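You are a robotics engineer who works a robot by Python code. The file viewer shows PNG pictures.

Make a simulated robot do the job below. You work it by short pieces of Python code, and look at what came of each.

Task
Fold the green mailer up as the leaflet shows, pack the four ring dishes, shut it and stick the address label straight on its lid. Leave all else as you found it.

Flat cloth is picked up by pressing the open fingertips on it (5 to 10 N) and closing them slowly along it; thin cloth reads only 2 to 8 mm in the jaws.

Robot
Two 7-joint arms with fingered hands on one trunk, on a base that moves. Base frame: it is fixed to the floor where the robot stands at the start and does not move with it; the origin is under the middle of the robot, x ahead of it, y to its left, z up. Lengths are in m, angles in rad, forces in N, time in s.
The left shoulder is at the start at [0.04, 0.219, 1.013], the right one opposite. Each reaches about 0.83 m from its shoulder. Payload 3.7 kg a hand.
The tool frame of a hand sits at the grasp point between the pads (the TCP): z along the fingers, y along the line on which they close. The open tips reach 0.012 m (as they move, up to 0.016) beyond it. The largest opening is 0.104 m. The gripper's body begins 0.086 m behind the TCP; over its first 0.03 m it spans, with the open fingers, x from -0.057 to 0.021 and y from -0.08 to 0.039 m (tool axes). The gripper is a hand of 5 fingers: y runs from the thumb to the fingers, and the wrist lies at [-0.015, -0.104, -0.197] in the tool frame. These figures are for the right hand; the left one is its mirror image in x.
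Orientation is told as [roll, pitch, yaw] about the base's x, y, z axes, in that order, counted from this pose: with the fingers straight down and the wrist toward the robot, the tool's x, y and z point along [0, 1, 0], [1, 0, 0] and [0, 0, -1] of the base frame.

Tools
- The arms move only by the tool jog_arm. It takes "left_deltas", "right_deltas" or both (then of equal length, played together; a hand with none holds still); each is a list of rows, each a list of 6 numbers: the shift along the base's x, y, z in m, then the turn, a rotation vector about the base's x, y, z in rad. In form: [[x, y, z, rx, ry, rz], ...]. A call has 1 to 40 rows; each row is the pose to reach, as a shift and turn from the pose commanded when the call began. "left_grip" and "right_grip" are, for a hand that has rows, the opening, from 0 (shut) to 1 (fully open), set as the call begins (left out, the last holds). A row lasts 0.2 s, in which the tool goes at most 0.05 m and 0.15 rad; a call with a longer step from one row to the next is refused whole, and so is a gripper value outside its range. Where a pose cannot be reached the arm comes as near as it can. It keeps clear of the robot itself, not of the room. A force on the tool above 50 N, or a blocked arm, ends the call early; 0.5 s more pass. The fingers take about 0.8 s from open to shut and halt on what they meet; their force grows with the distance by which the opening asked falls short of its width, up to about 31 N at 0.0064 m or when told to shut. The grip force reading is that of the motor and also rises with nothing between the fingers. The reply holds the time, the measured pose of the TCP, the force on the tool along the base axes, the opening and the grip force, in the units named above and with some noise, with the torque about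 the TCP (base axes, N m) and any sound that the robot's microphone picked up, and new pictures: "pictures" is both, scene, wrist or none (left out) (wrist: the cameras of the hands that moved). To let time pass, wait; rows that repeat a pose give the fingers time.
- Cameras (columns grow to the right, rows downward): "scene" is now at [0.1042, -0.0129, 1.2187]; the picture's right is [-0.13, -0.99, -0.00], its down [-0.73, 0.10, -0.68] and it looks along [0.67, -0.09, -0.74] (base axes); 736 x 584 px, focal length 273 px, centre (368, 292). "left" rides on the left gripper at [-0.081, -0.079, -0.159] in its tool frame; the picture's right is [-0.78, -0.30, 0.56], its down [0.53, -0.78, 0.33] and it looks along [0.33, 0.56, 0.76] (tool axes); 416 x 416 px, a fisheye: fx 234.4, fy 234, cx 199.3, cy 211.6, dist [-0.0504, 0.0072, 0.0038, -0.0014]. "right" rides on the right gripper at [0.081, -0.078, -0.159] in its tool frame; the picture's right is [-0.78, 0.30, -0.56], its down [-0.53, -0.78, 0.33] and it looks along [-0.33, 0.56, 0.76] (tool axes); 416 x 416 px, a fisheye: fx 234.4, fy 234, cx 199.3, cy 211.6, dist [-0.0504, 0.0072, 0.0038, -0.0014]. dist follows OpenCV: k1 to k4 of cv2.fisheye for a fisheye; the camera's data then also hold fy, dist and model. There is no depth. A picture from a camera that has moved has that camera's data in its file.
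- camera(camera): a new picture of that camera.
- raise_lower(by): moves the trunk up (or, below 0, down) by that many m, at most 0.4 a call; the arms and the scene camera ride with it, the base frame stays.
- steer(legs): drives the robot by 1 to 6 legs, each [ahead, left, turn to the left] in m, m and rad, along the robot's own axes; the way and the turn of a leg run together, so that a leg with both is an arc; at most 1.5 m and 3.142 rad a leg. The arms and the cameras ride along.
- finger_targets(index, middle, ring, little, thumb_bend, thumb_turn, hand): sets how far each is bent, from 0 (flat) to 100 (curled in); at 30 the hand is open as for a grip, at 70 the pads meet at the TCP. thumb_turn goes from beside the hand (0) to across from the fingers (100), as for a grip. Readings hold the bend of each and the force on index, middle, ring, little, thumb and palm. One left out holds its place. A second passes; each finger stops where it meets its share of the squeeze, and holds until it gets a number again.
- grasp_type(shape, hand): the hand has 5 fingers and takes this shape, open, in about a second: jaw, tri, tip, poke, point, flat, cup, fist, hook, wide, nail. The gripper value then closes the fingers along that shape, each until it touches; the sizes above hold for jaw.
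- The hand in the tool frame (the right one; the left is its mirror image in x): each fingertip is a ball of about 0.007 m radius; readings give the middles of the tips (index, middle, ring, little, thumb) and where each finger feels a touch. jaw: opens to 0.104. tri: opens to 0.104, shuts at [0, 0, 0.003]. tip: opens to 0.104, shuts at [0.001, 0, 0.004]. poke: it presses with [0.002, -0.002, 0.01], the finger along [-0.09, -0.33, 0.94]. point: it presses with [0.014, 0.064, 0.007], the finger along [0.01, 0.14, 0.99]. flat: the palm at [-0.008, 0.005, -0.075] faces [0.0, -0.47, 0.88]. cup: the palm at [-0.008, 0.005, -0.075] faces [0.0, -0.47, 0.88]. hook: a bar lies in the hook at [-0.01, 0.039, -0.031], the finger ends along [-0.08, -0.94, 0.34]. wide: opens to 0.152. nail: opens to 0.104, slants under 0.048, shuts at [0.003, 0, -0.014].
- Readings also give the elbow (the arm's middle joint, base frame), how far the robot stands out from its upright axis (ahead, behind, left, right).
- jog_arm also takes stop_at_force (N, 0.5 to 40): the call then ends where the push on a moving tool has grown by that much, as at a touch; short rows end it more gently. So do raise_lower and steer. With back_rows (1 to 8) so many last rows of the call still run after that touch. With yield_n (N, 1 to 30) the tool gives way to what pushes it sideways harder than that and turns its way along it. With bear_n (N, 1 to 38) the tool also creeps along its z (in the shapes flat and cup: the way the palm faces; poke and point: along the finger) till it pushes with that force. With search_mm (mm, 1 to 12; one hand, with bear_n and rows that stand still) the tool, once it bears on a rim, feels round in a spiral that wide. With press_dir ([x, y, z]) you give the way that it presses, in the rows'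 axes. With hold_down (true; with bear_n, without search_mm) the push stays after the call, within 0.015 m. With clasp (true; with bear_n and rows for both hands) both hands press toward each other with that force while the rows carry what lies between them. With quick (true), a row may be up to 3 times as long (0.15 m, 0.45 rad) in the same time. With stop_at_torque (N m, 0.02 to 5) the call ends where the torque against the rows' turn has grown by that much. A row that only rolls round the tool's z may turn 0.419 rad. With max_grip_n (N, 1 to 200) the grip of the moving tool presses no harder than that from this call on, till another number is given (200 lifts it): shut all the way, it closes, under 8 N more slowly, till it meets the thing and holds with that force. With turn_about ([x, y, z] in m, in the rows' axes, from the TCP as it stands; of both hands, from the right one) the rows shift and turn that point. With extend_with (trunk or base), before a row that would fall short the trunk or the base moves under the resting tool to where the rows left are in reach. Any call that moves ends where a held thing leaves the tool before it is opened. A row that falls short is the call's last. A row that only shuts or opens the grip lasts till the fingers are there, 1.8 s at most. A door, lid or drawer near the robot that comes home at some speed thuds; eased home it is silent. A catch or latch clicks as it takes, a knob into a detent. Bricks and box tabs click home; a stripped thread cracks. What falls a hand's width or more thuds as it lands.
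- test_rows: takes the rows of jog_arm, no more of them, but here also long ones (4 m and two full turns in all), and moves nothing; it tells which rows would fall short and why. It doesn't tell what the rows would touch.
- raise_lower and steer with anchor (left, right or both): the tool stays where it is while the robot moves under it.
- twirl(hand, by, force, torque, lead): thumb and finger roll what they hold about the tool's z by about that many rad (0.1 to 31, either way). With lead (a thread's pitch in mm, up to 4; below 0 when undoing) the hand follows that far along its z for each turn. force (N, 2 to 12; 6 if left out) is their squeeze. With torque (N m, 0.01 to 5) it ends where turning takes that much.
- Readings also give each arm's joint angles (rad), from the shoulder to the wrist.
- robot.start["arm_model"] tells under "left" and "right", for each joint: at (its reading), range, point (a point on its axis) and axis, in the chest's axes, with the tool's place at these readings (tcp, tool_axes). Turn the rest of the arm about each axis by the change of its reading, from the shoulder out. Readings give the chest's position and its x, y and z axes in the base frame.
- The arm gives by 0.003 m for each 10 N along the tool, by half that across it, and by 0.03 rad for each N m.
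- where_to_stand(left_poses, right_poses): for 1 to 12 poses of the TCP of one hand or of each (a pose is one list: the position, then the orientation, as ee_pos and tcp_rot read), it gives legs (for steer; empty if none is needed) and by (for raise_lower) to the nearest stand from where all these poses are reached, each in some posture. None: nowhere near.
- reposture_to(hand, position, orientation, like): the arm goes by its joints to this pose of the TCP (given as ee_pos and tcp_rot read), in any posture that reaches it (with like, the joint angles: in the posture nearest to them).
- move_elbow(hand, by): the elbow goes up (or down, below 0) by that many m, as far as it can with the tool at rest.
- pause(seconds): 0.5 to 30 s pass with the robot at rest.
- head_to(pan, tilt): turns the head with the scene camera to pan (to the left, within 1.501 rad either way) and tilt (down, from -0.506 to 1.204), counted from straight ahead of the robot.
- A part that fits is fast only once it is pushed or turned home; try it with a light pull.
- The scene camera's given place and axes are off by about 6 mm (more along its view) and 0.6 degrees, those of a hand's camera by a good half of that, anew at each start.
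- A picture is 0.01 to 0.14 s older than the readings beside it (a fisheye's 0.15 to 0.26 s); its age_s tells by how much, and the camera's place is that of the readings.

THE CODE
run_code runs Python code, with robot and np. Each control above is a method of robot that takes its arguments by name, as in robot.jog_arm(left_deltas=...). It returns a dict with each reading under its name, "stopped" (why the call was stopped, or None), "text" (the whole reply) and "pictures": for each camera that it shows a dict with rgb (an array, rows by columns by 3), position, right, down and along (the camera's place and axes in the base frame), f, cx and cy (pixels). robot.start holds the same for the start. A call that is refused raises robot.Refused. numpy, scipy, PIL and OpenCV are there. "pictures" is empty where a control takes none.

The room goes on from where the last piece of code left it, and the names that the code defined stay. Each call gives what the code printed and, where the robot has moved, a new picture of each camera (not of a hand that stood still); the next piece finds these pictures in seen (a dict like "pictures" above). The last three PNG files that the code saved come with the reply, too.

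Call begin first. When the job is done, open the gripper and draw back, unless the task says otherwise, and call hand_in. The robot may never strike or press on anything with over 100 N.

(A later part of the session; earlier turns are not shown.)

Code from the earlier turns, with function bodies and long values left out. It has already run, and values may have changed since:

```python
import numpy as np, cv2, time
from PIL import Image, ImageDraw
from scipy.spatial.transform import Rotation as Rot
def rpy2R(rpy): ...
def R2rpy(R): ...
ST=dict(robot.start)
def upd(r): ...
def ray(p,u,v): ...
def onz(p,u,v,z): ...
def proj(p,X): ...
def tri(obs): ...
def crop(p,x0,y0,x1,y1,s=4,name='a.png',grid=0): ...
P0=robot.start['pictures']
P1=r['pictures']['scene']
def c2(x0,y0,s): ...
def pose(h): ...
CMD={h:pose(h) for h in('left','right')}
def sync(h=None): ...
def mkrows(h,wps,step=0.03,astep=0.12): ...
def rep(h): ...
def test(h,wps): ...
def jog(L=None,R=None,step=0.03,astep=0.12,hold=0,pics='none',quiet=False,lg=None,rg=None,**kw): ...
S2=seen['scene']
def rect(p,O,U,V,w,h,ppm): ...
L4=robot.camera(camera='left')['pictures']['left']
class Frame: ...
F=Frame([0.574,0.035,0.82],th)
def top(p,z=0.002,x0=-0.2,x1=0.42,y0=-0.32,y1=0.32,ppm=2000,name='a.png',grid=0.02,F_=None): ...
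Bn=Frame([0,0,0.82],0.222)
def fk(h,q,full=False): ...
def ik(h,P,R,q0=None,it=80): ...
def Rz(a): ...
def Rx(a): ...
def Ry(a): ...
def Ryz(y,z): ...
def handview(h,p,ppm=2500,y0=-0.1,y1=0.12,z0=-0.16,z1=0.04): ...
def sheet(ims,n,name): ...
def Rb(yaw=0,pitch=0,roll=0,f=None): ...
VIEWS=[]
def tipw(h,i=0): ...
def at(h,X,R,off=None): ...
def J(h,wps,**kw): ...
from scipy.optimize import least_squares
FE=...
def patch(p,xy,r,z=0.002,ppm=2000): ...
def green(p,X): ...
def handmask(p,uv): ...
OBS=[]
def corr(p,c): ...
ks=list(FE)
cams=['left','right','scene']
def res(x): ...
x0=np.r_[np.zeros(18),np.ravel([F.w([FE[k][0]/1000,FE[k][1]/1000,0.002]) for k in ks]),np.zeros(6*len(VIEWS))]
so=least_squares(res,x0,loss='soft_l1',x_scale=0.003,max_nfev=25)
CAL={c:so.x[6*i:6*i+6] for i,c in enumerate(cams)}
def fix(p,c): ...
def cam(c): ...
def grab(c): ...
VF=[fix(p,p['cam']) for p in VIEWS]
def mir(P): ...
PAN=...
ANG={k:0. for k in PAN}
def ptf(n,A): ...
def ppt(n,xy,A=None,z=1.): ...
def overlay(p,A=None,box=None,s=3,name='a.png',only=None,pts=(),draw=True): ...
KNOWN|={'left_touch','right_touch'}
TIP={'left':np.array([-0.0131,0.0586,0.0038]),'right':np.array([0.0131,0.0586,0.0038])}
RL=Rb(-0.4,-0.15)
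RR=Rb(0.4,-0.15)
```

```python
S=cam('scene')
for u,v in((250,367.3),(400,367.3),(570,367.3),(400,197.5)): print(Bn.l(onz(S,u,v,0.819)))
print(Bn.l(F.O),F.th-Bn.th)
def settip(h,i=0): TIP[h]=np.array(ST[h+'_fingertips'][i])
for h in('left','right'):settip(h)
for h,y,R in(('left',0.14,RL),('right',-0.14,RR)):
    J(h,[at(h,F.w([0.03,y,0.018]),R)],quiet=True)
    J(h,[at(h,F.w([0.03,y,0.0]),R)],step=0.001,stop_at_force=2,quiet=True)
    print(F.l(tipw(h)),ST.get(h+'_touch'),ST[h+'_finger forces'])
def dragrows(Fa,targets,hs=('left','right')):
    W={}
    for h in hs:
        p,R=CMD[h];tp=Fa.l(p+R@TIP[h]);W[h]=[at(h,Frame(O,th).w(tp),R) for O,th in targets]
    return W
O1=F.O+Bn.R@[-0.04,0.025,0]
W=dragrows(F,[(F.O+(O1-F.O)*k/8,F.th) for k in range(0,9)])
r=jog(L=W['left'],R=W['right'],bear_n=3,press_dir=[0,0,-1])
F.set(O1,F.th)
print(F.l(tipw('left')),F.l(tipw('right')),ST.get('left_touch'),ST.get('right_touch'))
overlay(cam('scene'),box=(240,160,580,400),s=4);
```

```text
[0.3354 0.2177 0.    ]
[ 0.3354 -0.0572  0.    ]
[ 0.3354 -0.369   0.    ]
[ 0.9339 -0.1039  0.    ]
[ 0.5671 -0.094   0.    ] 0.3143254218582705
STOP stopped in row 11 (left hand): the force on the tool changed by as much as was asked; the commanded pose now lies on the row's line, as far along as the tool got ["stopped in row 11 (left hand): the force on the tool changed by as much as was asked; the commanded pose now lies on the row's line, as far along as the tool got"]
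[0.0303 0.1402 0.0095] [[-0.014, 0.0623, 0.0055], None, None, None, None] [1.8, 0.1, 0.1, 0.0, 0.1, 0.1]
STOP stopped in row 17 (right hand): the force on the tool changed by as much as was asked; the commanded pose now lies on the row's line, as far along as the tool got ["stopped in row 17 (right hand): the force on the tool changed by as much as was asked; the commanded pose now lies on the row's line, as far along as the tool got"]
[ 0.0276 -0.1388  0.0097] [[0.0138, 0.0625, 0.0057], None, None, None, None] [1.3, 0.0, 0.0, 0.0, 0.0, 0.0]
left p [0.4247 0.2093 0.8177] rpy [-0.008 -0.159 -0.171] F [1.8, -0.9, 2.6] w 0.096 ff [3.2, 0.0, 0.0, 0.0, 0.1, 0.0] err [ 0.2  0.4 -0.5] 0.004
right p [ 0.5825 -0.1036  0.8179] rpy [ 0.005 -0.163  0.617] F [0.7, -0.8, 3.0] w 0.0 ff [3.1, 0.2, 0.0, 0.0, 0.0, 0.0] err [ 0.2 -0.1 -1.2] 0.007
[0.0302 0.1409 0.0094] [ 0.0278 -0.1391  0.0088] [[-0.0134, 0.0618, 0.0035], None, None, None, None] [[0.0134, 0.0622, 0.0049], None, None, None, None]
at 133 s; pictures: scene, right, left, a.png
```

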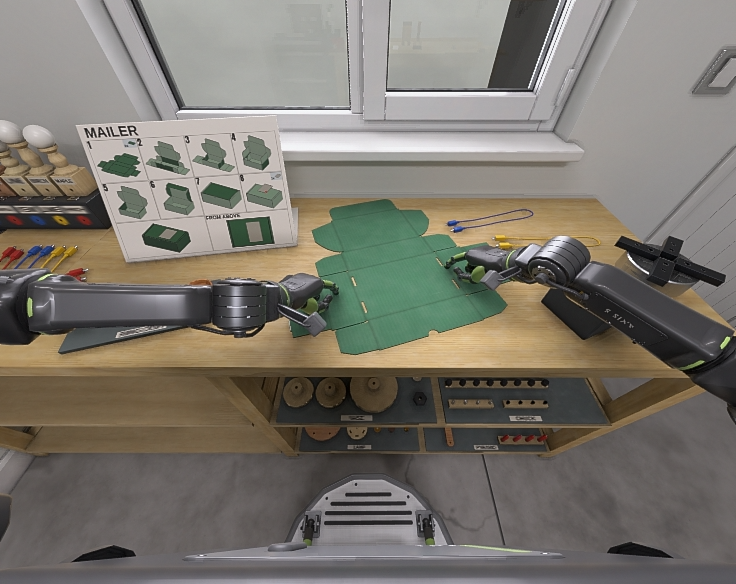

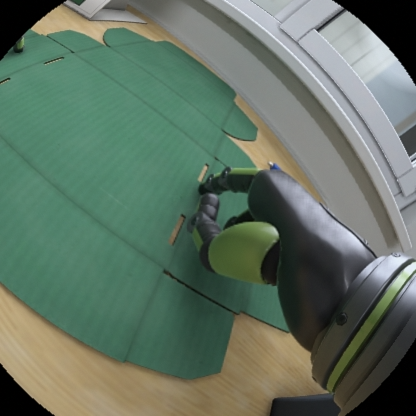

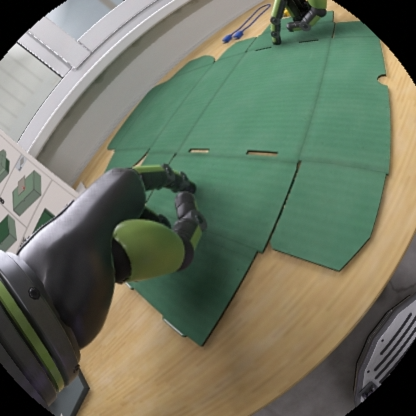

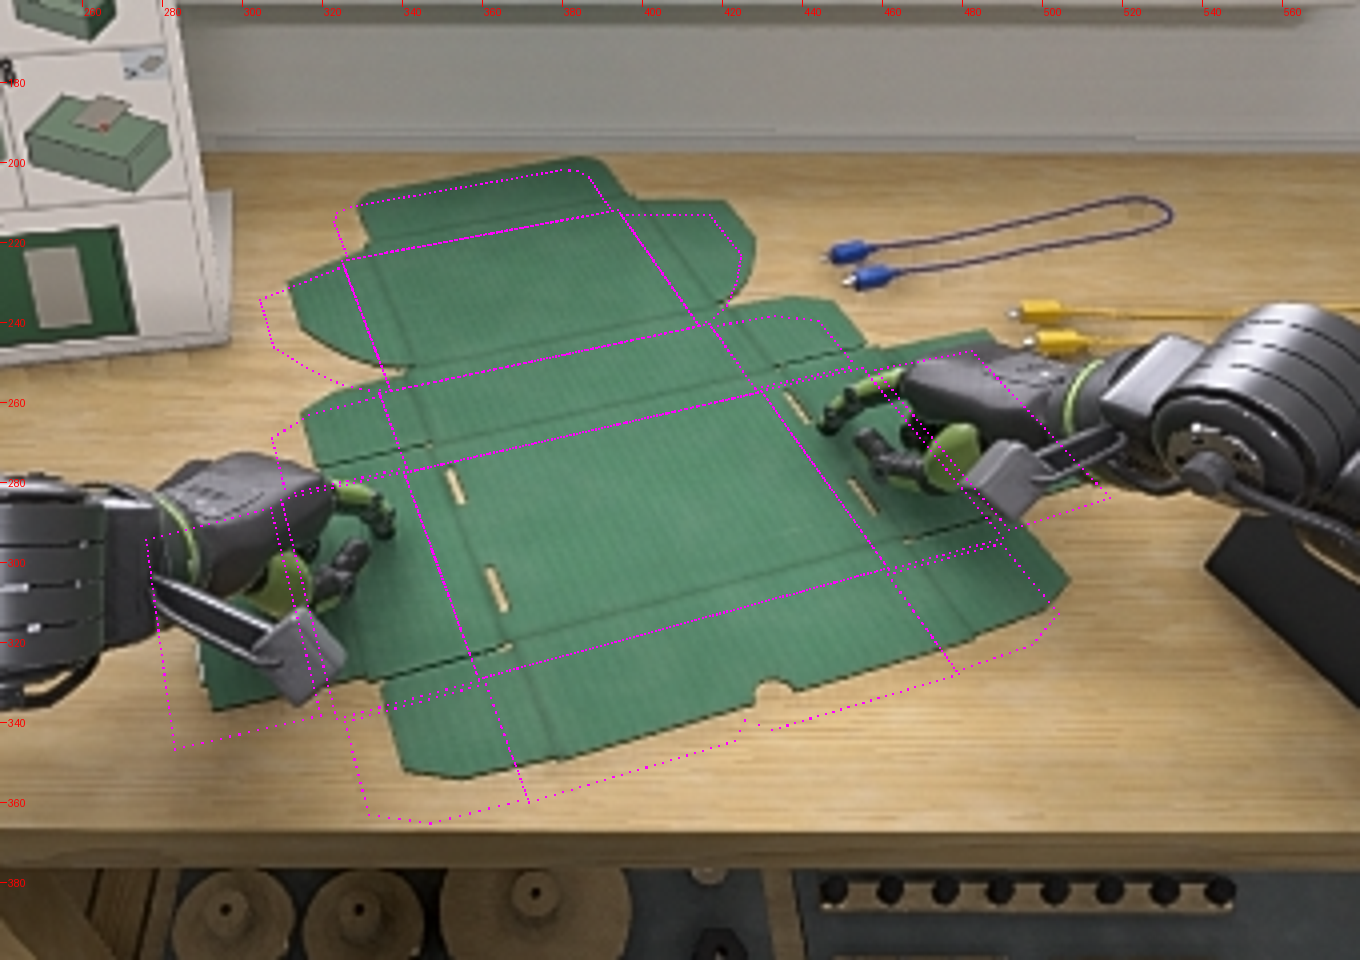

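```python
from scipy.optimize import minimize
def wmap(p):
    im=p['rgb'].astype(np.float32);r,g,b=im[...,0],im[...,1],im[...,2]
    gr=(g-r)/(g+r+20)
    card=np.clip((gr-0.0)/0.08,0,1)*np.clip(((b-r)/(g+20)+0.12)/0.08,0,1)
    wood=np.clip((r-b-15)/25,0,1)*np.clip((r-g+2)/10,0,1)*np.clip((r-90)/30,0,1)
    light=np.clip((im.mean(2)-115)/20,0,1)*(card<0.3)*np.clip(1-(g-r-4)/8,0,1)
    return card-np.maximum(wood,light)
def sil(p,A,Fr,only=None,ss=3):
    H,W=p['rgb'].shape[:2];M=np.zeros((H*ss,W*ss),np.uint8)
    for n in (only or PAN):
        R,t=ptf(n,A);P=np.c_[np.array(PAN[n][3],float),np.ones(len(PAN[n][3]))]/1000@R.T+t
        if p.get('model'): P=np.concatenate([np.linspace(a,b,6)[:-1] for a,b in zip(P,np.roll(P,-1,0))])
        uv=(proj(p,Fr.w(P))+.5)*ss-.5
        cv2.fillPoly(M,[np.round(uv*16).astype(np.int32)],255,shift=4)
    return cv2.resize(M,(W,H),interpolation=cv2.INTER_AREA).astype(np.float32)/255
def fit(ps,free=(),posefree=True,apply=True,sp=0.008,sa=8,only=None,it=2):
    Ws=[wmap(p) for p in ps]
    def un(x):
        A=dict(ANG);k=3 if posefree else 0
        for i,n in enumerate(free):A[n]=ANG[n]+x[k+i]*sa
        Fr=Frame(F.O+[x[0]*sp,x[1]*sp,0],F.th+x[2]*sp*4) if posefree else F
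        return A,Fr
    def f(x):
        A,Fr=un(x);return -sum((sil(p,A,Fr,only)*w).sum() for p,w in zip(ps,Ws))
    n=(3 if posefree else 0)+len(free);x=np.zeros(n)
    for s in (1,0.3,0.15)[:it]:
        x=minimize(f,x,method='Nelder-Mead',options=dict(initial_simplex=np.vstack([x,x+s*np.eye(n)]),xatol=0.02,fatol=0.5,maxfev=120*n)).x
    A,Fr=un(x)
    if apply: ANG.update(A);F.set(Fr.O,Fr.th)
    print('fit: bench',Bn.l(Fr.O)[:2],'deg',round(np.degrees(Fr.th-Bn.th),1),{n:round(float(A[n]),1) for n in free})
t=time.time();fit([cam('scene')]);print(time.time()-t)
print(ST['left_fingertips'][0],ST['right_fingertips'][0])
O0=F.O.copy();O1=F.O+Bn.R@[-0.035,0.02,0]
W=dragrows(F,[(F.O,F.th)]*4+[(F.O+(O1-F.O)*k/12,F.th-0.08*k/12) for k in range(0,13)])
r=jog(L=W['left'],R=W['right'],bear_n=6,press_dir=[0,0,-1])
print(Bn.l(O1),np.degrees(F.th-0.08-Bn.th));F.set((O0+O1)/2,F.th-0.04)
S=cam('scene');fit([S])
print(ST.get('left_touch'),ST.get('right_touch'),ST['left_fingertips'][0],ST['right_fingertips'][0])
overlay(S,box=(240,160,580,400),s=3);
```

```text
fit: bench [ 0.549  -0.0838] deg 18.2 {}
1.8102431297302246
[-0.0136, 0.0628, -0.0007] [0.0141, 0.0621, 0.0002]
left p [0.3994 0.2249 0.8161] rpy [-0.006 -0.167 -0.175] F [2.9, -2.3, 6.2] w 0.0 ff [6.2, 0.0, 0.0, 0.0, 0.1, 0.0] err [ 1.4 -1.3 -1.6] 0.009
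right p [ 0.5373 -0.0963  0.8166] rpy [ 0.008 -0.171  0.616] F [2.2, 0.6, 6.8] w 0.0959 ff [6.6, 0.0, 0.0, 0.0, 0.1, 0.1] err [ 1.2  0.8 -1.3] 0.009
[ 0.514  -0.0638  0.    ] 13.622884742557847
fit: bench [ 0.5382 -0.0766] deg 17.7 {}
[[-0.0139, 0.063, 0.0038], None, None, None, None] [[0.0138, 0.0606, 0.0037], None, None, None, None] [-0.0141, 0.0625, 0.0] [0.0137, 0.0622, 0.0]
at 137 s; pictures: scene, right, left, a.png
```

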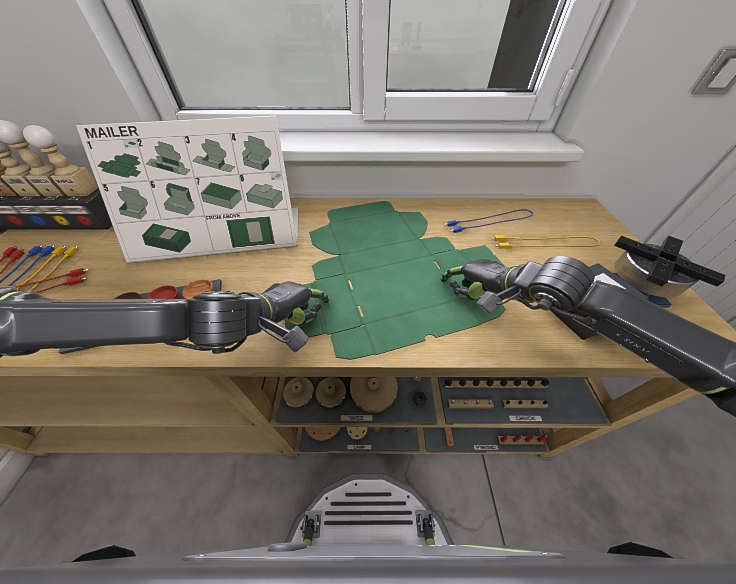

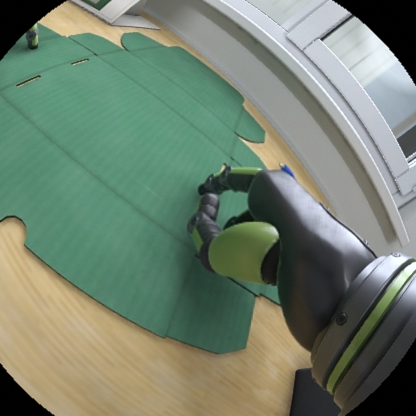

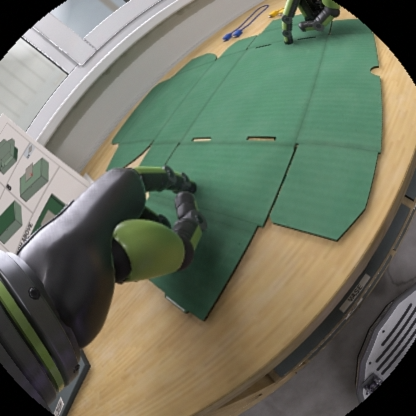

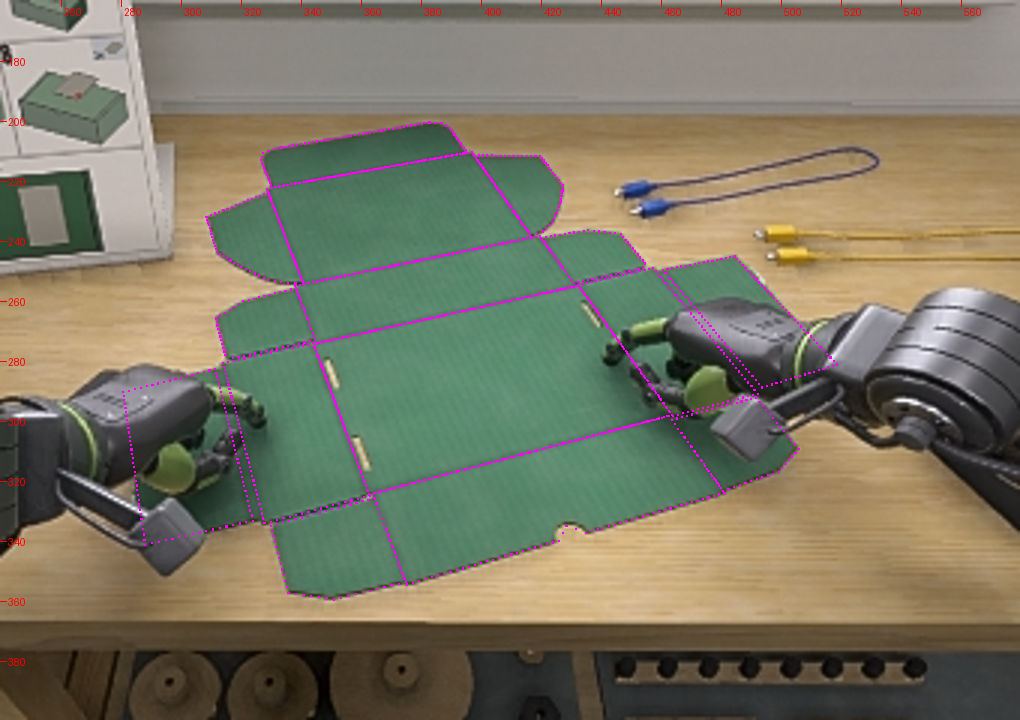

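```python
def up(h,dz,**kw): return J(h,[(CMD[h][0]+[0,0,dz],None)],quiet=True,**kw)
jog(L=[(CMD['left'][0]+[0,0,0.03],None)],R=[(CMD['right'][0]+[0,0,0.03],None)],quiet=True)
jog(L=[at('left',F.w([0.088,0.199,0.035]),RL),at('left',F.w([0.088,0.199,0.016]),RL)],R=[at('right',F.w([0.088,-0.199,0.035]),RR),at('right',F.w([0.088,-0.199,0.016]),RR)],hold=1,quiet=True)
def touch(h,d,force=1.5,step=0.001,quiet=False,**kw):
    r=J(h,[(CMD[h][0]+np.asarray(d,float),None)],step=step,stop_at_force=force,quiet=True,**kw)
    if not quiet: print(h,'tip',np.round(F.l(tipw(h))*1000,1),ST.get(h+'_touch'),ST[h+'_finger forces'],ST[h+'_contact_force'])
    return r
_jog=jog
import io,contextlib
def jog(*a,**k):
    b=io.StringIO()
    with contextlib.redirect_stdout(b): r=_jog(*a,**k)
    for l in b.getvalue().splitlines():
        if l.startswith('STOP'):
            ex=[x for x in r['text'].split('\n') if x.split(':')[0] not in KNOWN and x!=r['stopped']]
            print('STOP',(r['stopped'] or '').replace("; the commanded pose now lies on the row's line, as far along as the tool got",''),ex if ex else '')
        else: print(l)
    return r
def upd(r):
    for h in('left','right'): ST.pop(h+'_touch',None);ST.pop(h+'_mean force',None)
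    for k,v in r.items():
        if k!='pictures': ST[k]=v
    return r
for h in('left','right'): touch(h,[0,0,-0.016])
O0=F.O.copy();th0=F.th;O1=Bn.w([0.49,-0.045,0]);th1=Bn.th+0.12
W=dragrows(F,[(O0+(O1-O0)*k/20,th0+(th1-th0)*k/20) for k in range(0,21)])
r=jog(L=W['left'],R=W['right'],bear_n=1.5,press_dir=[0,0,-1])
F.set(O1,th1);S=cam('scene');fit([S])
print(F.l(tipw('left')),F.l(tipw('right')),ST.get('left_touch'),ST.get('right_touch'))
overlay(S,box=(240,160,580,400),s=3);
```

```text
STOP stopped in row 8 (left hand): the force on the tool changed by as much as was asked 
left tip [ 87.3 200.1   5.8] [[-0.0143, 0.0617, 0.0059], None, None, None, None] [1.6, 0.0, 0.0, 0.1, 0.0, 0.1] [-0.4, 1.4, 1.6]
STOP stopped in row 9 (right hand): the force on the tool changed by as much as was asked 
right tip [  87.2 -199.3    6.9] [[0.0139, 0.0624, 0.0056], None, None, None, None] [1.5, 0.0, 0.0, 0.0, 0.0, 0.0] [1.0, 1.0, 1.0]
left p [0.4442 0.3061 0.816 ] rpy [-0.001 -0.144 -0.173] F [0.2, 0.3, 1.9] w 0.0961 ff [2.0, 0.0, 0.1, 0.0, 0.0, 0.0] err [ 0.1 -0.3 -0.2] 0.003
right p [ 0.5944 -0.1411  0.8186] rpy [ 0.002 -0.132  0.623] F [0.5, 1.2, 1.8] w 0.0 ff [1.7, 0.0, 0.0, 0.0, 0.0, 0.1] err [0.1 1.6 1.5] 0.004
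fit: bench [ 0.4989 -0.0462] deg 6.9 {}
[0.0788 0.2018 0.0058] [ 0.079  -0.1956  0.0082] [[-0.0136, 0.0616, 0.0056], None, None, None, None] [[0.0153, 0.0609, 0.0056], None, None, None, None]
at 149 s; pictures: scene, right, left, a.png
```

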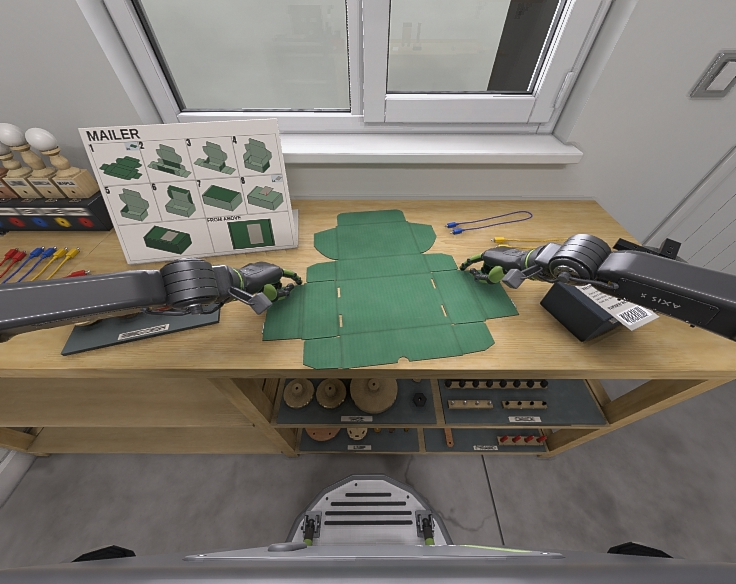

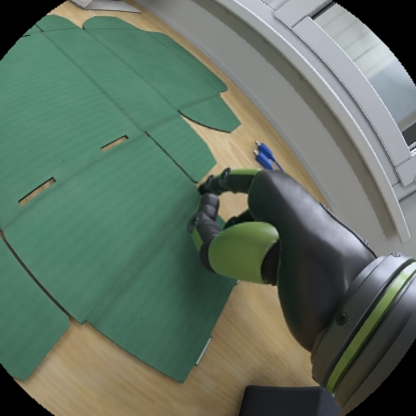

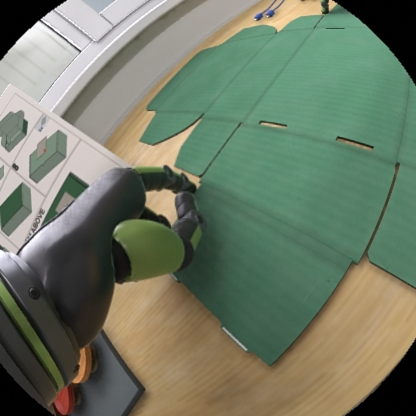

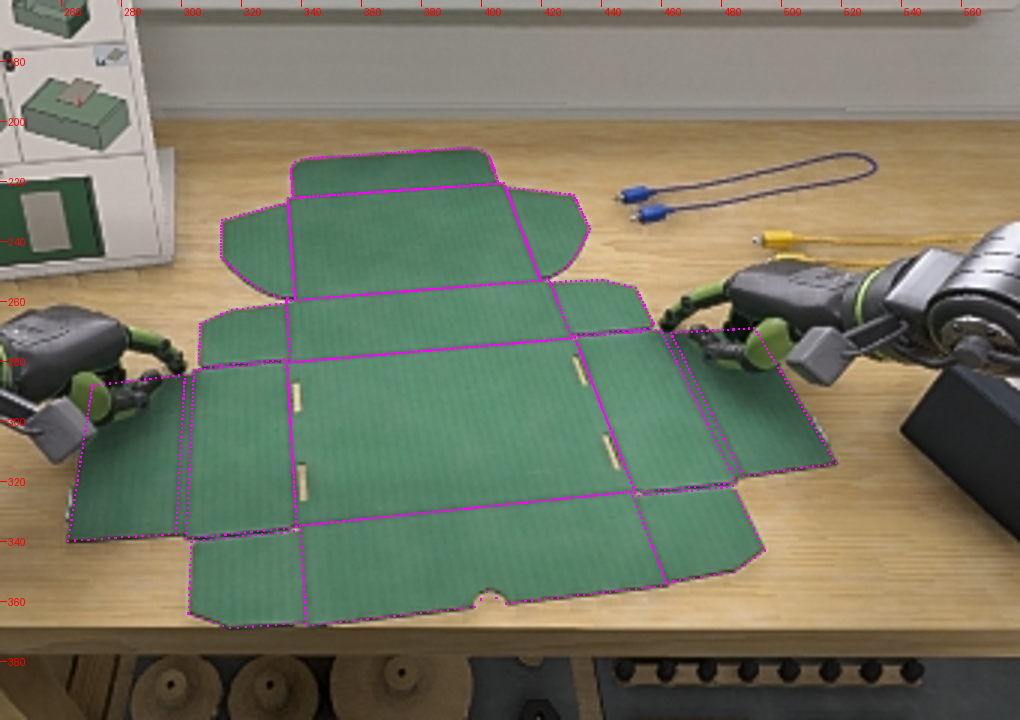

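```python
O0=F.O.copy();th0=F.th;O1=Bn.w([0.447,-0.025,0]);th1=Bn.th
W=dragrows(F,[(O0+(O1-O0)*k/16,th0+(th1-th0)*k/16) for k in range(0,17)])
r=jog(L=W['left'],R=W['right'],bear_n=1.5,press_dir=[0,0,-1],quiet=True)
F.set(O1,th1)
jog(L=[(CMD['left'][0]+Bn.R@[0.004,0.002,0.05],None)],R=[(CMD['right'][0]+Bn.R@[0.004,-0.002,0.05],None)],quiet=True)
S=cam('scene');fit([S])
overlay(S,box=(220,180,560,420),s=3);
for h in('left','right'):print(ST[h+'_joint angles'],Bn.l(ST[h+'_elbow']))
```

```text
fit: bench [ 0.4445 -0.0251] deg 0.0 {}
[1.703, 1.161, -1.913, 2.128, -2.238, 0.745, -2.258] [0.1809 0.5044 0.2902]
[1.454, 1.299, -1.6, 2.086, -2.068, 0.764, -2.559] [ 0.1441 -0.5182  0.2639]
at 154 s; pictures: scene, right, left, a.png
```

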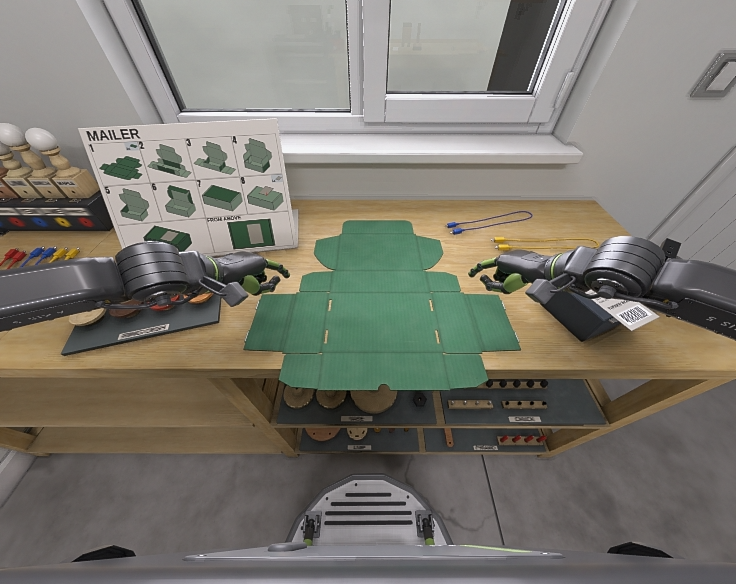

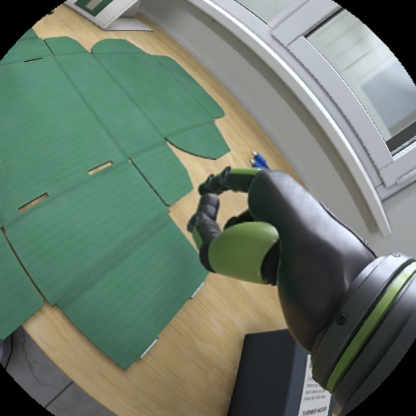

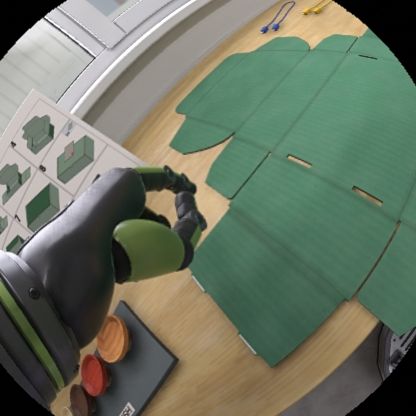

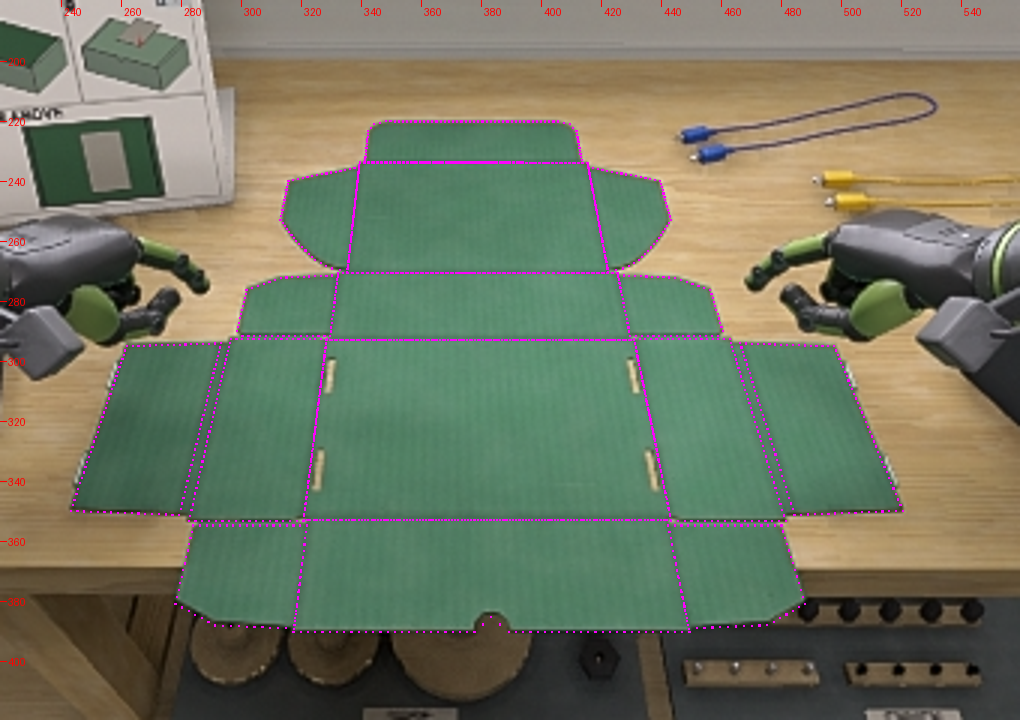

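```python
def chain(P,r):
    out=[]
    for i in range(len(P)-1):
        a,b=np.array(P[i],float),np.array(P[i+1],float);n=max(2,int(np.linalg.norm(a-b)/5))
        ra,rb=(r[i],r[i+1]) if np.ndim(r) else (r,r)
        for t in np.linspace(0,1,n):out.append([*(a+(b-a)*t),ra+(rb-ra)*t])
    return out
MCP=[(9,30,-83),(-11,32,-83),(-27,29,-84),(-42,24,-88)]
def ikf(base,tip,L,bendsign=1):
    # planar 3-link with equal distal bends, in the y-z plane
    b=np.array(base,float);t=np.array(tip,float);d=np.hypot(*(t-b)[1:]);best=None
    for a in np.linspace(0,1.7,86):
        P=np.cumsum([[0,0]]+[[l*np.sin(-bendsign*k*a),l*np.cos(-bendsign*k*a)] for l,k in zip(L,(0,1,1.85))],0)
        e=abs(np.linalg.norm(P[-1])-d)
        if best is None or e<best[0]:best=(e,P)
    P=best[1];ang=np.arctan2(*(t-b)[1:])-np.arctan2(*P[-1]);c,s=np.cos(ang),np.sin(ang)
    P=P@np.array([[c,-s],[s,c]]);P*=d/np.linalg.norm(P[-1])
    return [(b[0]+(t[0]-b[0])*k/3,b[1]+p[0],b[2]+p[1]) for k,p in enumerate(P)]
FL=[(46,27,18),(49,29,20),(46,28,19),(40,22,17)]
def handmodel(h,tips=None):
    T=np.array(ST[h+'_fingertips'] if tips is None else tips)*1000
    sx=np.array([-1,1,1]) if h=='left' else np.ones(3)
    T=T*sx;parts={}
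    for i,n in enumerate(['index','middle','ring','little']): parts[n]=chain(ikf(MCP[i],T[i],FL[i]),[9,8.5,7.5,7])
    tb=np.array([0,-25,-105.]);th_=ikf(tb,T[4],(53,36,24),-1)
    if T[4][0]>30: th_=[tb+(T[4]-tb)*k+np.array([12,0,0])*(0<k<1) for k in(0,.47,.79,1)]
    parts['thumb']=chain(th_[:2],[15,13])+chain(th_[1:],[10,8,7])
    parts['palm']=sum([chain([(x*0.6-6,-50,-127),(x,-10,-102),(x,25,-85)],[18,16,12]) for x in(8,-8,-24,-42)],[])
    parts['wrist']=chain([(-15,-62,-141),(-15,-90,-178),(-15,-104,-197)],[30,32,45])
    parts['cam']=chain([(81,-78,-159),(88,-88,-173)],24)+chain([(88,-88,-173),(0,-90,-178)],10)
    return {k:np.array(v)/1000*np.r_[sx,1] for k,v in parts.items()}
def pdist(X,n,A):
    R,t=ptf(n,A);Q=(X-t)@R*1000;P=np.array(PAN[n][3],float);a=P;b=np.roll(P,-1,0);ab=b-a
    q=Q[:,None,:2]-a;tt=np.clip((q*ab).sum(2)/(ab*ab).sum(1),0,1);d=np.linalg.norm(q-tt[...,None]*ab,axis=2).min(1)
    cr=((a[:,1]>Q[:,1:2])!=(b[:,1]>Q[:,1:2]))&(Q[:,0:1]<ab[:,0]*(Q[:,1:2]-a[:,1])/np.where(ab[:,1]==0,1e-9,ab[:,1])+a[:,0])
    d[cr.sum(1)%2==1]=0
    return np.hypot(d,Q[:,2]-1)/1000-0.001
BOXES={'bench':([0.3354,-0.75,-0.06],[0.934,1.5,0]),'printer':([0.39,-0.54,0],[0.53,-0.365,0.10]),'leaflet':([0.62,0.18,0],[0.85,0.65,0.28]),'tray':([0.38,0.31,0],[0.56,0.62,0.035]),'sill':([0.86,-0.7,0.10],[1.0,1,0.16]),'stand':([0.45,-0.75,0],[0.68,-0.55,0.13])}
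def clear(h,P,R,A=None,tips=None,thr=0.006,hm=None):
    A=ANG if A is None else A;out={}
    for k,S_ in (hm or handmodel(h,tips)).items():
        Xw=P+S_[:,:3]@R.T;X=F.l(Xw);Xb=Bn.l(Xw)
        for n in PAN:
            d=(pdist(X,n,A)-S_[:,3]).min()
            if d<thr:out[k+'/'+n]=int(round(d*1000))
        for n,(lo,hi) in BOXES.items():
            d=(np.linalg.norm(np.maximum(np.maximum(lo-Xb,Xb-hi),0),axis=1)-S_[:,3]).min()
            if d<thr:out[k+'/'+n]=int(round(d*1000))
    return out
def hh(pl,pr,tl=None,tr=None):
    a=handmodel('left',tl);b=handmodel('right',tr);best=(9,)
    for k,S1 in a.items():
        X=pl[0]+S1[:,:3]@pl[1].T
        for m,S2_ in b.items():
            Y=pr[0]+S2_[:,:3]@pr[1].T
            d=(np.linalg.norm(X[:,None]-Y,axis=2)-S1[:,3:4]-S2_[:,3]).min()
            if d<best[0]:best=(round(float(d),3),k,m)
    return best
def chk(h,wps,As=None,tips=None,thr=0.006,q=None,other=None):
    hm=handmodel(h,tips)
    for i,(P,R) in enumerate(wps):
        q,e=ik(h,P,R,q)
        o='' if other is None else (hh((P,R),other,tips) if h=='left' else hh(other,(P,R),None,tips))
        print(i,'IKERR %.3f'%e if e>0.002 else 'ok',np.round(q,1),clear(h,P,R,dict(ANG,**As[i]) if As else None,thr=thr,hm=hm),o)
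    return q
def Rm(yaw=0,pitch=0,roll=0): return Rb(yaw,pitch,roll,F)
def onp(n,xy,z=-7,**A): return F.w(ppt(n,xy,dict(ANG,**A),z))
for h in('left','right'):settip(h)
holdL=at('left',F.w([0.0,0.03,0.009]),Rm(-0.9,0.0))
chk('left',[holdL],[{'front':105}])
angs=[-20,0,20,40,60,80,105]
wp=[at('right',onp('front',(-137,-70),front=a),Rm(0.8,-0.6+max(a,0)/105*0.2)) for a in angs]
chk('right',wp,[{'front':max(a,0)} for a in angs],other=holdL);
```

```text
0 ok [ 1.7  0.7 -1.9  2.1 -2.1  0.7 -2.4] {'index/base': 0, 'index/bench': 2, 'thumb/front': -1, 'thumb/efL': 5} 
0 ok [-0.6  1.  -0.3  2.3 -2.8  0.1 -2.9] {'index/front': -8, 'middle/front': 5, 'middle/efR': -2, 'ring/efR': -8, 'little/efR': -7} (0.154, 'index', 'index')
1 ok [-0.7  1.1 -0.2  2.4 -2.8  0.1 -2.9] {'index/front': -7, 'middle/front': 0, 'middle/efR': -1, 'ring/efR': -8, 'little/efR': -5} (0.156, 'index', 'index')
2 IKERR 0.005 [-0.7  1.1 -0.1  2.5 -2.8  0.2 -2.8] {'index/front': -6, 'middle/front': 2, 'middle/efR': 2, 'ring/efR': -5, 'little/efR': -3} (0.154, 'thumb', 'index')
3 IKERR 0.020 [-0.6  1.2 -0.1  2.5 -2.7  0.2 -2.8] {'index/front': -7, 'middle/front': 6, 'middle/efR': 6, 'ring/efR': -1, 'little/efR': -1} (0.148, 'thumb', 'index')
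4 IKERR 0.026 [-0.5  1.3 -0.1  2.5 -2.5  0.3 -2.8] {'index/front': -3, 'ring/efR': 3, 'little/efR': 3} (0.139, 'thumb', 'index')
5 IKERR 0.023 [-0.2  1.3 -0.2  2.5 -2.3  0.4 -2.9] {'index/front': 0} (0.127, 'index', 'index')
6 IKERR 0.009 [-0.   1.2 -0.3  2.5 -2.3  0.6 -2.9] {'index/front': 0} (0.112, 'index', 'index')
at 154 s; pictures: none, as the robot has not moved
```

```python
jog(L=[(CMD['left'][0]+[0,0,0.06],None)],R=[(CMD['right'][0]+[0,0,0.06],None)],quiet=True)
r=upd(robot.steer(legs=[[-0.12,-0.025,0]]));sync();print(r['stopped'],r['robot x, y, heading'])
upd(robot.head_to(pan=0,tilt=0.8))
S=cam('scene');fit([S],apply=False)
holdL=at('left',F.w([0.005,0.03,0.009]),Rm(-0.8,0.1))
chk('left',[holdL],[{'front':105}])
wp=[at('right',onp('front',(-137,-70),front=a),Rm(0.35,-0.75+max(a,0)/105*0.3)) for a in angs]
chk('right',wp,[{'front':max(a,0)} for a in angs],other=holdL);
```

```text
None [-0.1139, -0.0531, 0.23]
fit: bench [ 0.4448 -0.0246] deg 0.1 {}
0 ok [ 1.7  0.6 -1.9  1.6 -1.6  0.8 -2.9] {'index/base': 0, 'index/bench': 2, 'thumb/front': 1} 
0 IKERR 0.055 [-0.3  0.5 -0.3  2.2 -2.8  0.3 -3. ] {'index/front': 0} (0.158, 'index', 'index')
1 IKERR 0.054 [-0.4  0.5 -0.2  2.2 -2.8  0.3 -3. ] {'index/front': -6} (0.16, 'thumb', 'index')
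2 IKERR 0.047 [-0.3  0.5 -0.2  2.3 -2.8  0.5 -3. ] {'index/front': -7} (0.155, 'thumb', 'index')
3 IKERR 0.040 [-0.3  0.5 -0.2  2.4 -2.8  0.8 -3. ] {'index/front': -3} (0.148, 'thumb', 'index')
4 IKERR 0.032 [-0.1  0.4 -0.2  2.4 -2.8  0.9 -3. ] {'index/front': 0} (0.139, 'thumb', 'index')
5 IKERR 0.025 [-0.   0.4 -0.2  2.4 -2.8  1.1 -3. ] {'index/front': 0} (0.129, 'thumb', 'index')
6 IKERR 0.017 [ 0.2  0.4 -0.3  2.4 -2.8  1.2 -2.9] {'index/front': 0} (0.113, 'index', 'index')
at 158 s; pictures: scene, right, left
```

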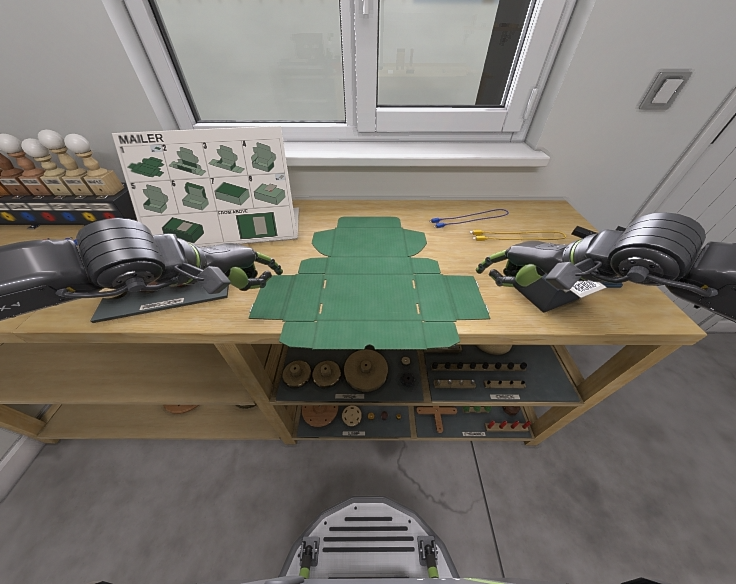

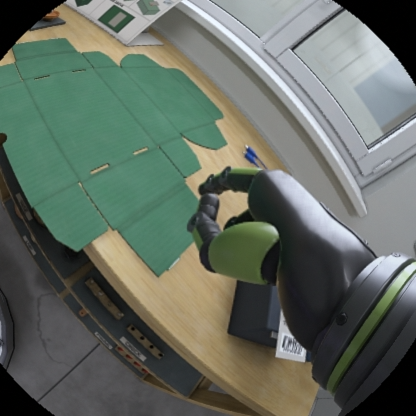

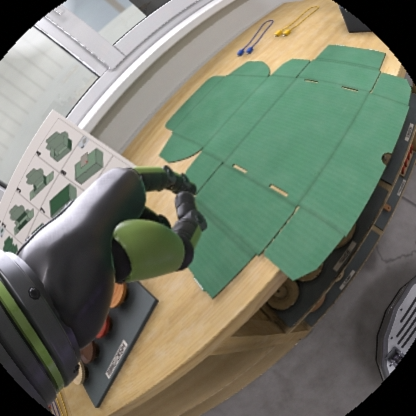

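```python
for h,s in(('left',1),('right',-1)):
    P=Bn.w([0.36,0.27*s-0.025,0.22]);R=Rb(-0.45*s,-0.45)
    J(h,[(P,R)])
    q=np.array(ST[h+'_joint angles']);print(q)
    q2=q.copy();q2[4]+=np.pi;q2[5]*=-1;q2[6]+=np.pi
    print(q2,fk(h,q2)[0]-P)
    try:
        r=upd(robot.reposture_to(hand=h,position=[float(x) for x in P],orientation=[float(x) for x in R2rpy(R)],like=[float(x) for x in q2]));sync(h)
        print(r['stopped'],ST[h+'_joint angles']);rep(h)
    except robot.Refused as e: print('refused',e)
```

```text
left p [0.2985 0.3182 1.0402] rpy [ 0.003 -0.449 -0.232] F [-0.4, 0.2, 0.3] w 0.0961 ff [0.0, 0.0, 0.0, 0.0, 0.0, 0.0] err [ 1.3 -0.1  1.2] 0.004
[ 1.941  1.447 -1.684  2.14  -1.737  0.707 -2.765]
[ 1.941   1.447  -1.684   2.14    1.4046 -0.707   0.3766] [0.0003 0.0008 0.0017]
None [1.641, 1.456, -1.396, 2.149, 1.374, -0.716, 0.38]
left p [0.2976 0.3184 1.0399] rpy [-0.005 -0.449 -0.225] F [0.5, 0.5, -0.2] w 0.0961 ff [0.1, 0.1, 0.0, 0.1, 0.1, 0.0] err [0. 0. 0.] 0.0
right p [ 0.4136 -0.2093  1.0354] rpy [-0.002 -0.451  0.672] F [-0.3, -0.1, 0.9] w 0.096 ff [0.1, 0.0, 0.0, 0.0, 0.1, 0.1] err [-2.5 -0.8 -3.6] 0.002
[ 1.567  1.482 -1.328  2.171 -1.794  0.717 -2.745]
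[ 1.567   1.482  -1.328   2.171   1.3476 -0.717   0.3966] [-0.0042  0.0001 -0.0006]
None [1.541, 1.473, -1.292, 2.157, 1.37, -0.726, 0.374]
right p [ 0.4155 -0.2074  1.039 ] rpy [ 0.    -0.449  0.675] F [-0.2, -0.1, 0.0] w 0.096 ff [0.0, 0.0, 0.0, 0.0, 0.0, 0.0] err [0. 0. 0.] 0.0
at 171 s; pictures: scene, right, left
```

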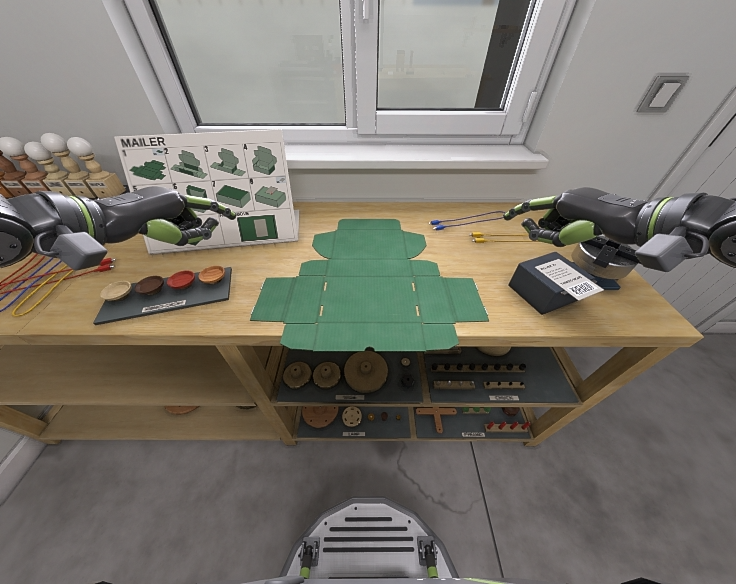

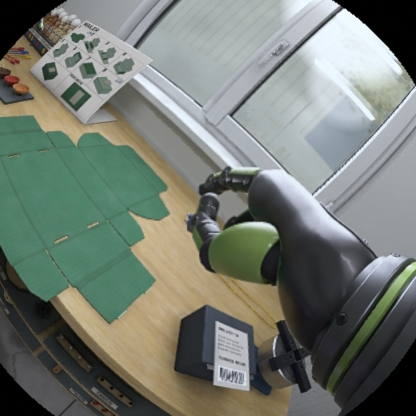

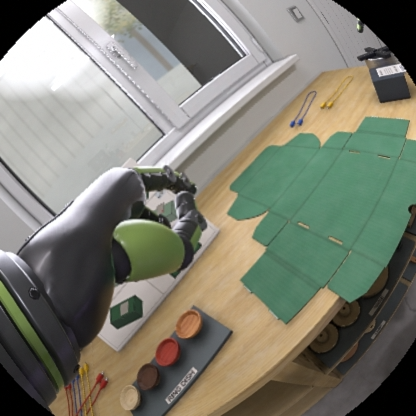

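```python
def go(h,wps,fine=True,**kw):
    kw.setdefault('quiet',True)
    rows,end=mkrows(h,wps,kw.get('step',0.03),kw.get('astep',0.12))
    if len(rows)>38:
        p0,Ra=CMD[h];ps=[(p0+np.array(r_[:3]),Rot.from_rotvec(r_[3:]).as_matrix()@Ra) for r_ in rows]
        kw2=dict(kw,step=0.05,astep=0.15)
        for i in range(0,len(ps),36):
            r=J(h,ps[i:i+36],**kw2)
            if r['stopped']:return r
    else: r=J(h,wps,**kw)
    if r['stopped'] or not fine: return r
    upd(robot.pause(seconds=0.5))
    p,R=pose(h);e=np.linalg.norm(p-end[0]);ea=np.linalg.norm(Rot.from_matrix(R@end[1].T).as_rotvec())
    if e>0.012: print('far off',h,e,ea);return r
    if e>0.0012 or ea>0.012:
        sync(h);r=J(h,[end],quiet=True,hold=1)
    return r
def hold(h,n=7,d=(0,0,-1),k=6):
    r=J(h,[(None,None)],hold=k,bear_n=n,press_dir=list(map(float,d)),hold_down=True,quiet=True)
    print(h,'hold',np.round(F.l(tipw(h))*1000,1),ST[h+'_contact_force'],ST[h+'_finger forces']);return r
for h in('left','right'):settip(h)
RH=Rm(-0.8,0.1)
wp=[at('right',onp('front',(-137,-70),front=a),Rm(0.35,-0.75+max(a,0)/105*0.3)) for a in angs]
chk('right',wp,[{'front':max(a,0)} for a in angs],other=holdL);
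go('left',[at('left',F.w([0.005,0.03,0.08]),RH),at('left',F.w([0.005,0.03,0.016]),RH)])
touch('left',[0,0,-0.012]);hold('left',7)
RW=Rm(0.35,-0.75)
pre=[at('right',F.w([-0.18,-0.07,0.08]),RW),at('right',F.w([-0.18,-0.07,-0.025]),RW),at('right',F.w([-0.136,-0.07,-0.025]),RW)]
chk('right',pre)
test('right',pre+wp)
```

```text
0 ok [ 0.6  0.9 -1.6  2.1 -1.  -1.1  1.8] {'index/front': 0} (0.158, 'index', 'index')
1 ok [ 0.6  0.9 -1.6  2.2 -0.9 -1.1  1.8] {'index/front': -6} (0.16, 'thumb', 'index')
2 ok [ 0.6  1.  -1.6  2.3 -0.8 -1.1  1.7] {'index/front': -7} (0.155, 'thumb', 'index')
3 ok [ 0.7  1.  -1.6  2.4 -0.6 -1.1  1.6] {'index/front': -3} (0.148, 'thumb', 'index')
4 ok [ 0.8  1.  -1.5  2.4 -0.4 -1.1  1.5] {'index/front': 0} (0.139, 'thumb', 'index')
5 ok [ 0.9  1.  -1.5  2.4 -0.2 -1.1  1.4] {'index/front': 0} (0.129, 'thumb', 'index')
6 ok [ 1.   0.9 -1.5  2.3  0.1 -1.1  1.3] {'index/front': 0} (0.113, 'index', 'index')
STOP stopped in row 11 (left hand): the force on the tool changed by as much as was asked 
left tip [ 4.8 32.7  9.5] [[-0.0138, 0.0638, 0.006], None, None, None, None] [0.8, 0.0, 0.0, 0.0, 0.0, 0.0] [-0.7, 0.4, 0.4]
STOP  ['left_still pressing with: 7']
left hold [ 6.4 31.3  8. ] [-2.8, 1.4, 8.5] [8.2, 0.1, 0.1, 0.1, 0.0, 0.0]
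0 IKERR 0.025 [ 0.6  1.  -1.6  2.5 -0.9 -1.2  1.6] {} 
1 ok [ 0.4  0.9 -1.6  2.2 -1.1 -1.1  1.8] {} 
2 ok [ 0.5  0.9 -1.6  2.2 -1.  -1.   1.8] {'index/front': 2} 
right hand would fall short: row 1, 2, 3 (row 1: joint 4 at its end (1 is at the shoulder); short by 0.173 m and 0.192 rad; another posture of the arm reaches the last pose; with extend_with the robot looks for a place from which the rows are in reach)
right fingertips at the last pose, as now bent (base frame): [[0.387, -0.011, 0.881], [0.326, -0.078, 0.903], [0.331, -0.094, 0.905], [0.336, -0.105, 0.91], [0.352, -0.029, 0.892]]
at 180 s; pictures: scene, left
```

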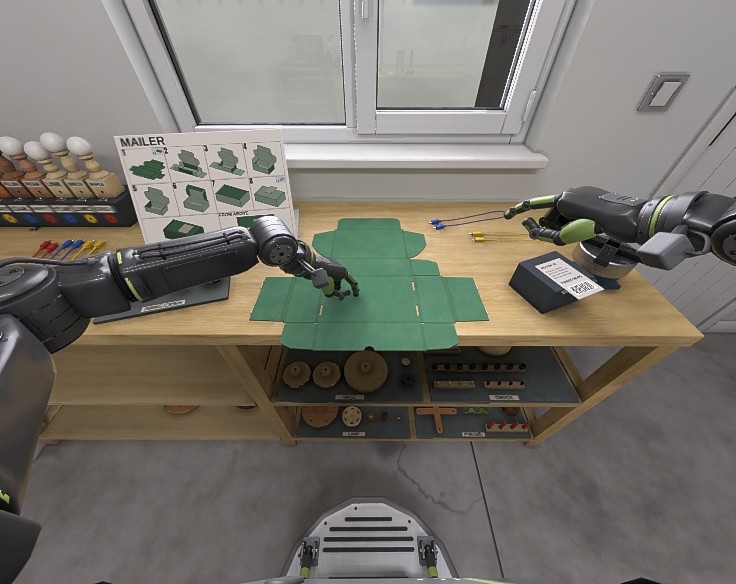

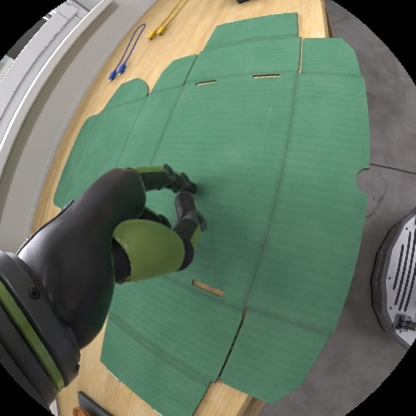

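```python
KNOWN|={'left_still pressing with','right_still pressing with'}
pre=[at('right',F.w([-0.13,-0.11,0.06]),Rm(0.45,-0.45)),at('right',F.w([-0.168,-0.08,0.015]),Rm(0.4,-0.6)),at('right',F.w([-0.168,-0.07,-0.025]),RW),at('right',F.w([-0.136,-0.07,-0.025]),RW)]
chk('right',pre)
rows,_=mkrows('right',pre+wp,0.3,0.8);tx=robot.test_rows(right_deltas=rows)['text'];print(tx[:300])
if 'every row' in tx:
    go('right',pre);print(F.l(tipw('right')),ST['right_joint angles'])
    def arc(a):return at('right',onp('front',(-137,-70),front=a),Rm(0.35,-0.75+max(a,0)/105*0.3))
    for a0,a1 in((-15,20),(20,45)):
        J('right',[arc(a) for a in np.arange(a0,a1+1,5)],hold=4,quiet=True)
        print(a1,ST['right_mean force'],ST['right_finger forces'],ST.get('right_touch'),ST['left_mean force'])
    ANG['front']=48
    S=cam('scene');fit([S],free=['front','efL','efR'])
    overlay(S,box=(220,180,560,420),s=3);
```

```text
0 IKERR 0.007 [ 1.   1.3 -1.5  2.5 -0.  -0.8  1.4] {} 
1 ok [ 0.6  1.1 -1.6  2.5 -0.7 -1.1  1.6] {} 
2 ok [ 0.5  0.9 -1.6  2.2 -1.1 -1.1  1.8] {} 
3 ok [ 0.5  0.9 -1.6  2.2 -1.  -1.1  1.8] {'index/front': 2} 
every row is in reach
right fingertips at the last pose, as now bent (base frame): [[0.387, -0.011, 0.881], [0.326, -0.078, 0.903], [0.331, -0.094, 0.905], [0.336, -0.105, 0.91], [0.352, -0.029, 0.892]]
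STOP  ['right hand out of reach, approached as far as the arm can: row 8 (row 8: joint 4 at its end (1 is at the shoulder); short by 0.009 m and 0.0 rad)']
far off right 0.14715441445358401 0.3185318592699718
[-0.117  -0.1297  0.0894] [1.052, 1.33, -1.452, 2.51, 0.164, -0.789, 1.257]
20 [1.7, 1.67, 4.93] [3.2, 0.0, 0.0, 0.1, 0.1, 0.1] [[0.0136, 0.0516, 0.0065], None, None, None, None] [-1.6, 0.27, 6.78]
45 [-0.14, -0.07, 0.32] [0.0, 0.0, 0.0, 0.0, 0.0, 0.0] None [-1.56, -0.04, 7.49]
fit: bench [ 0.4457 -0.0248] deg -0.1 {'front': -13.6, 'efL': 12.1, 'efR': 33.9}
at 189 s; pictures: scene, right, left, a.png
```

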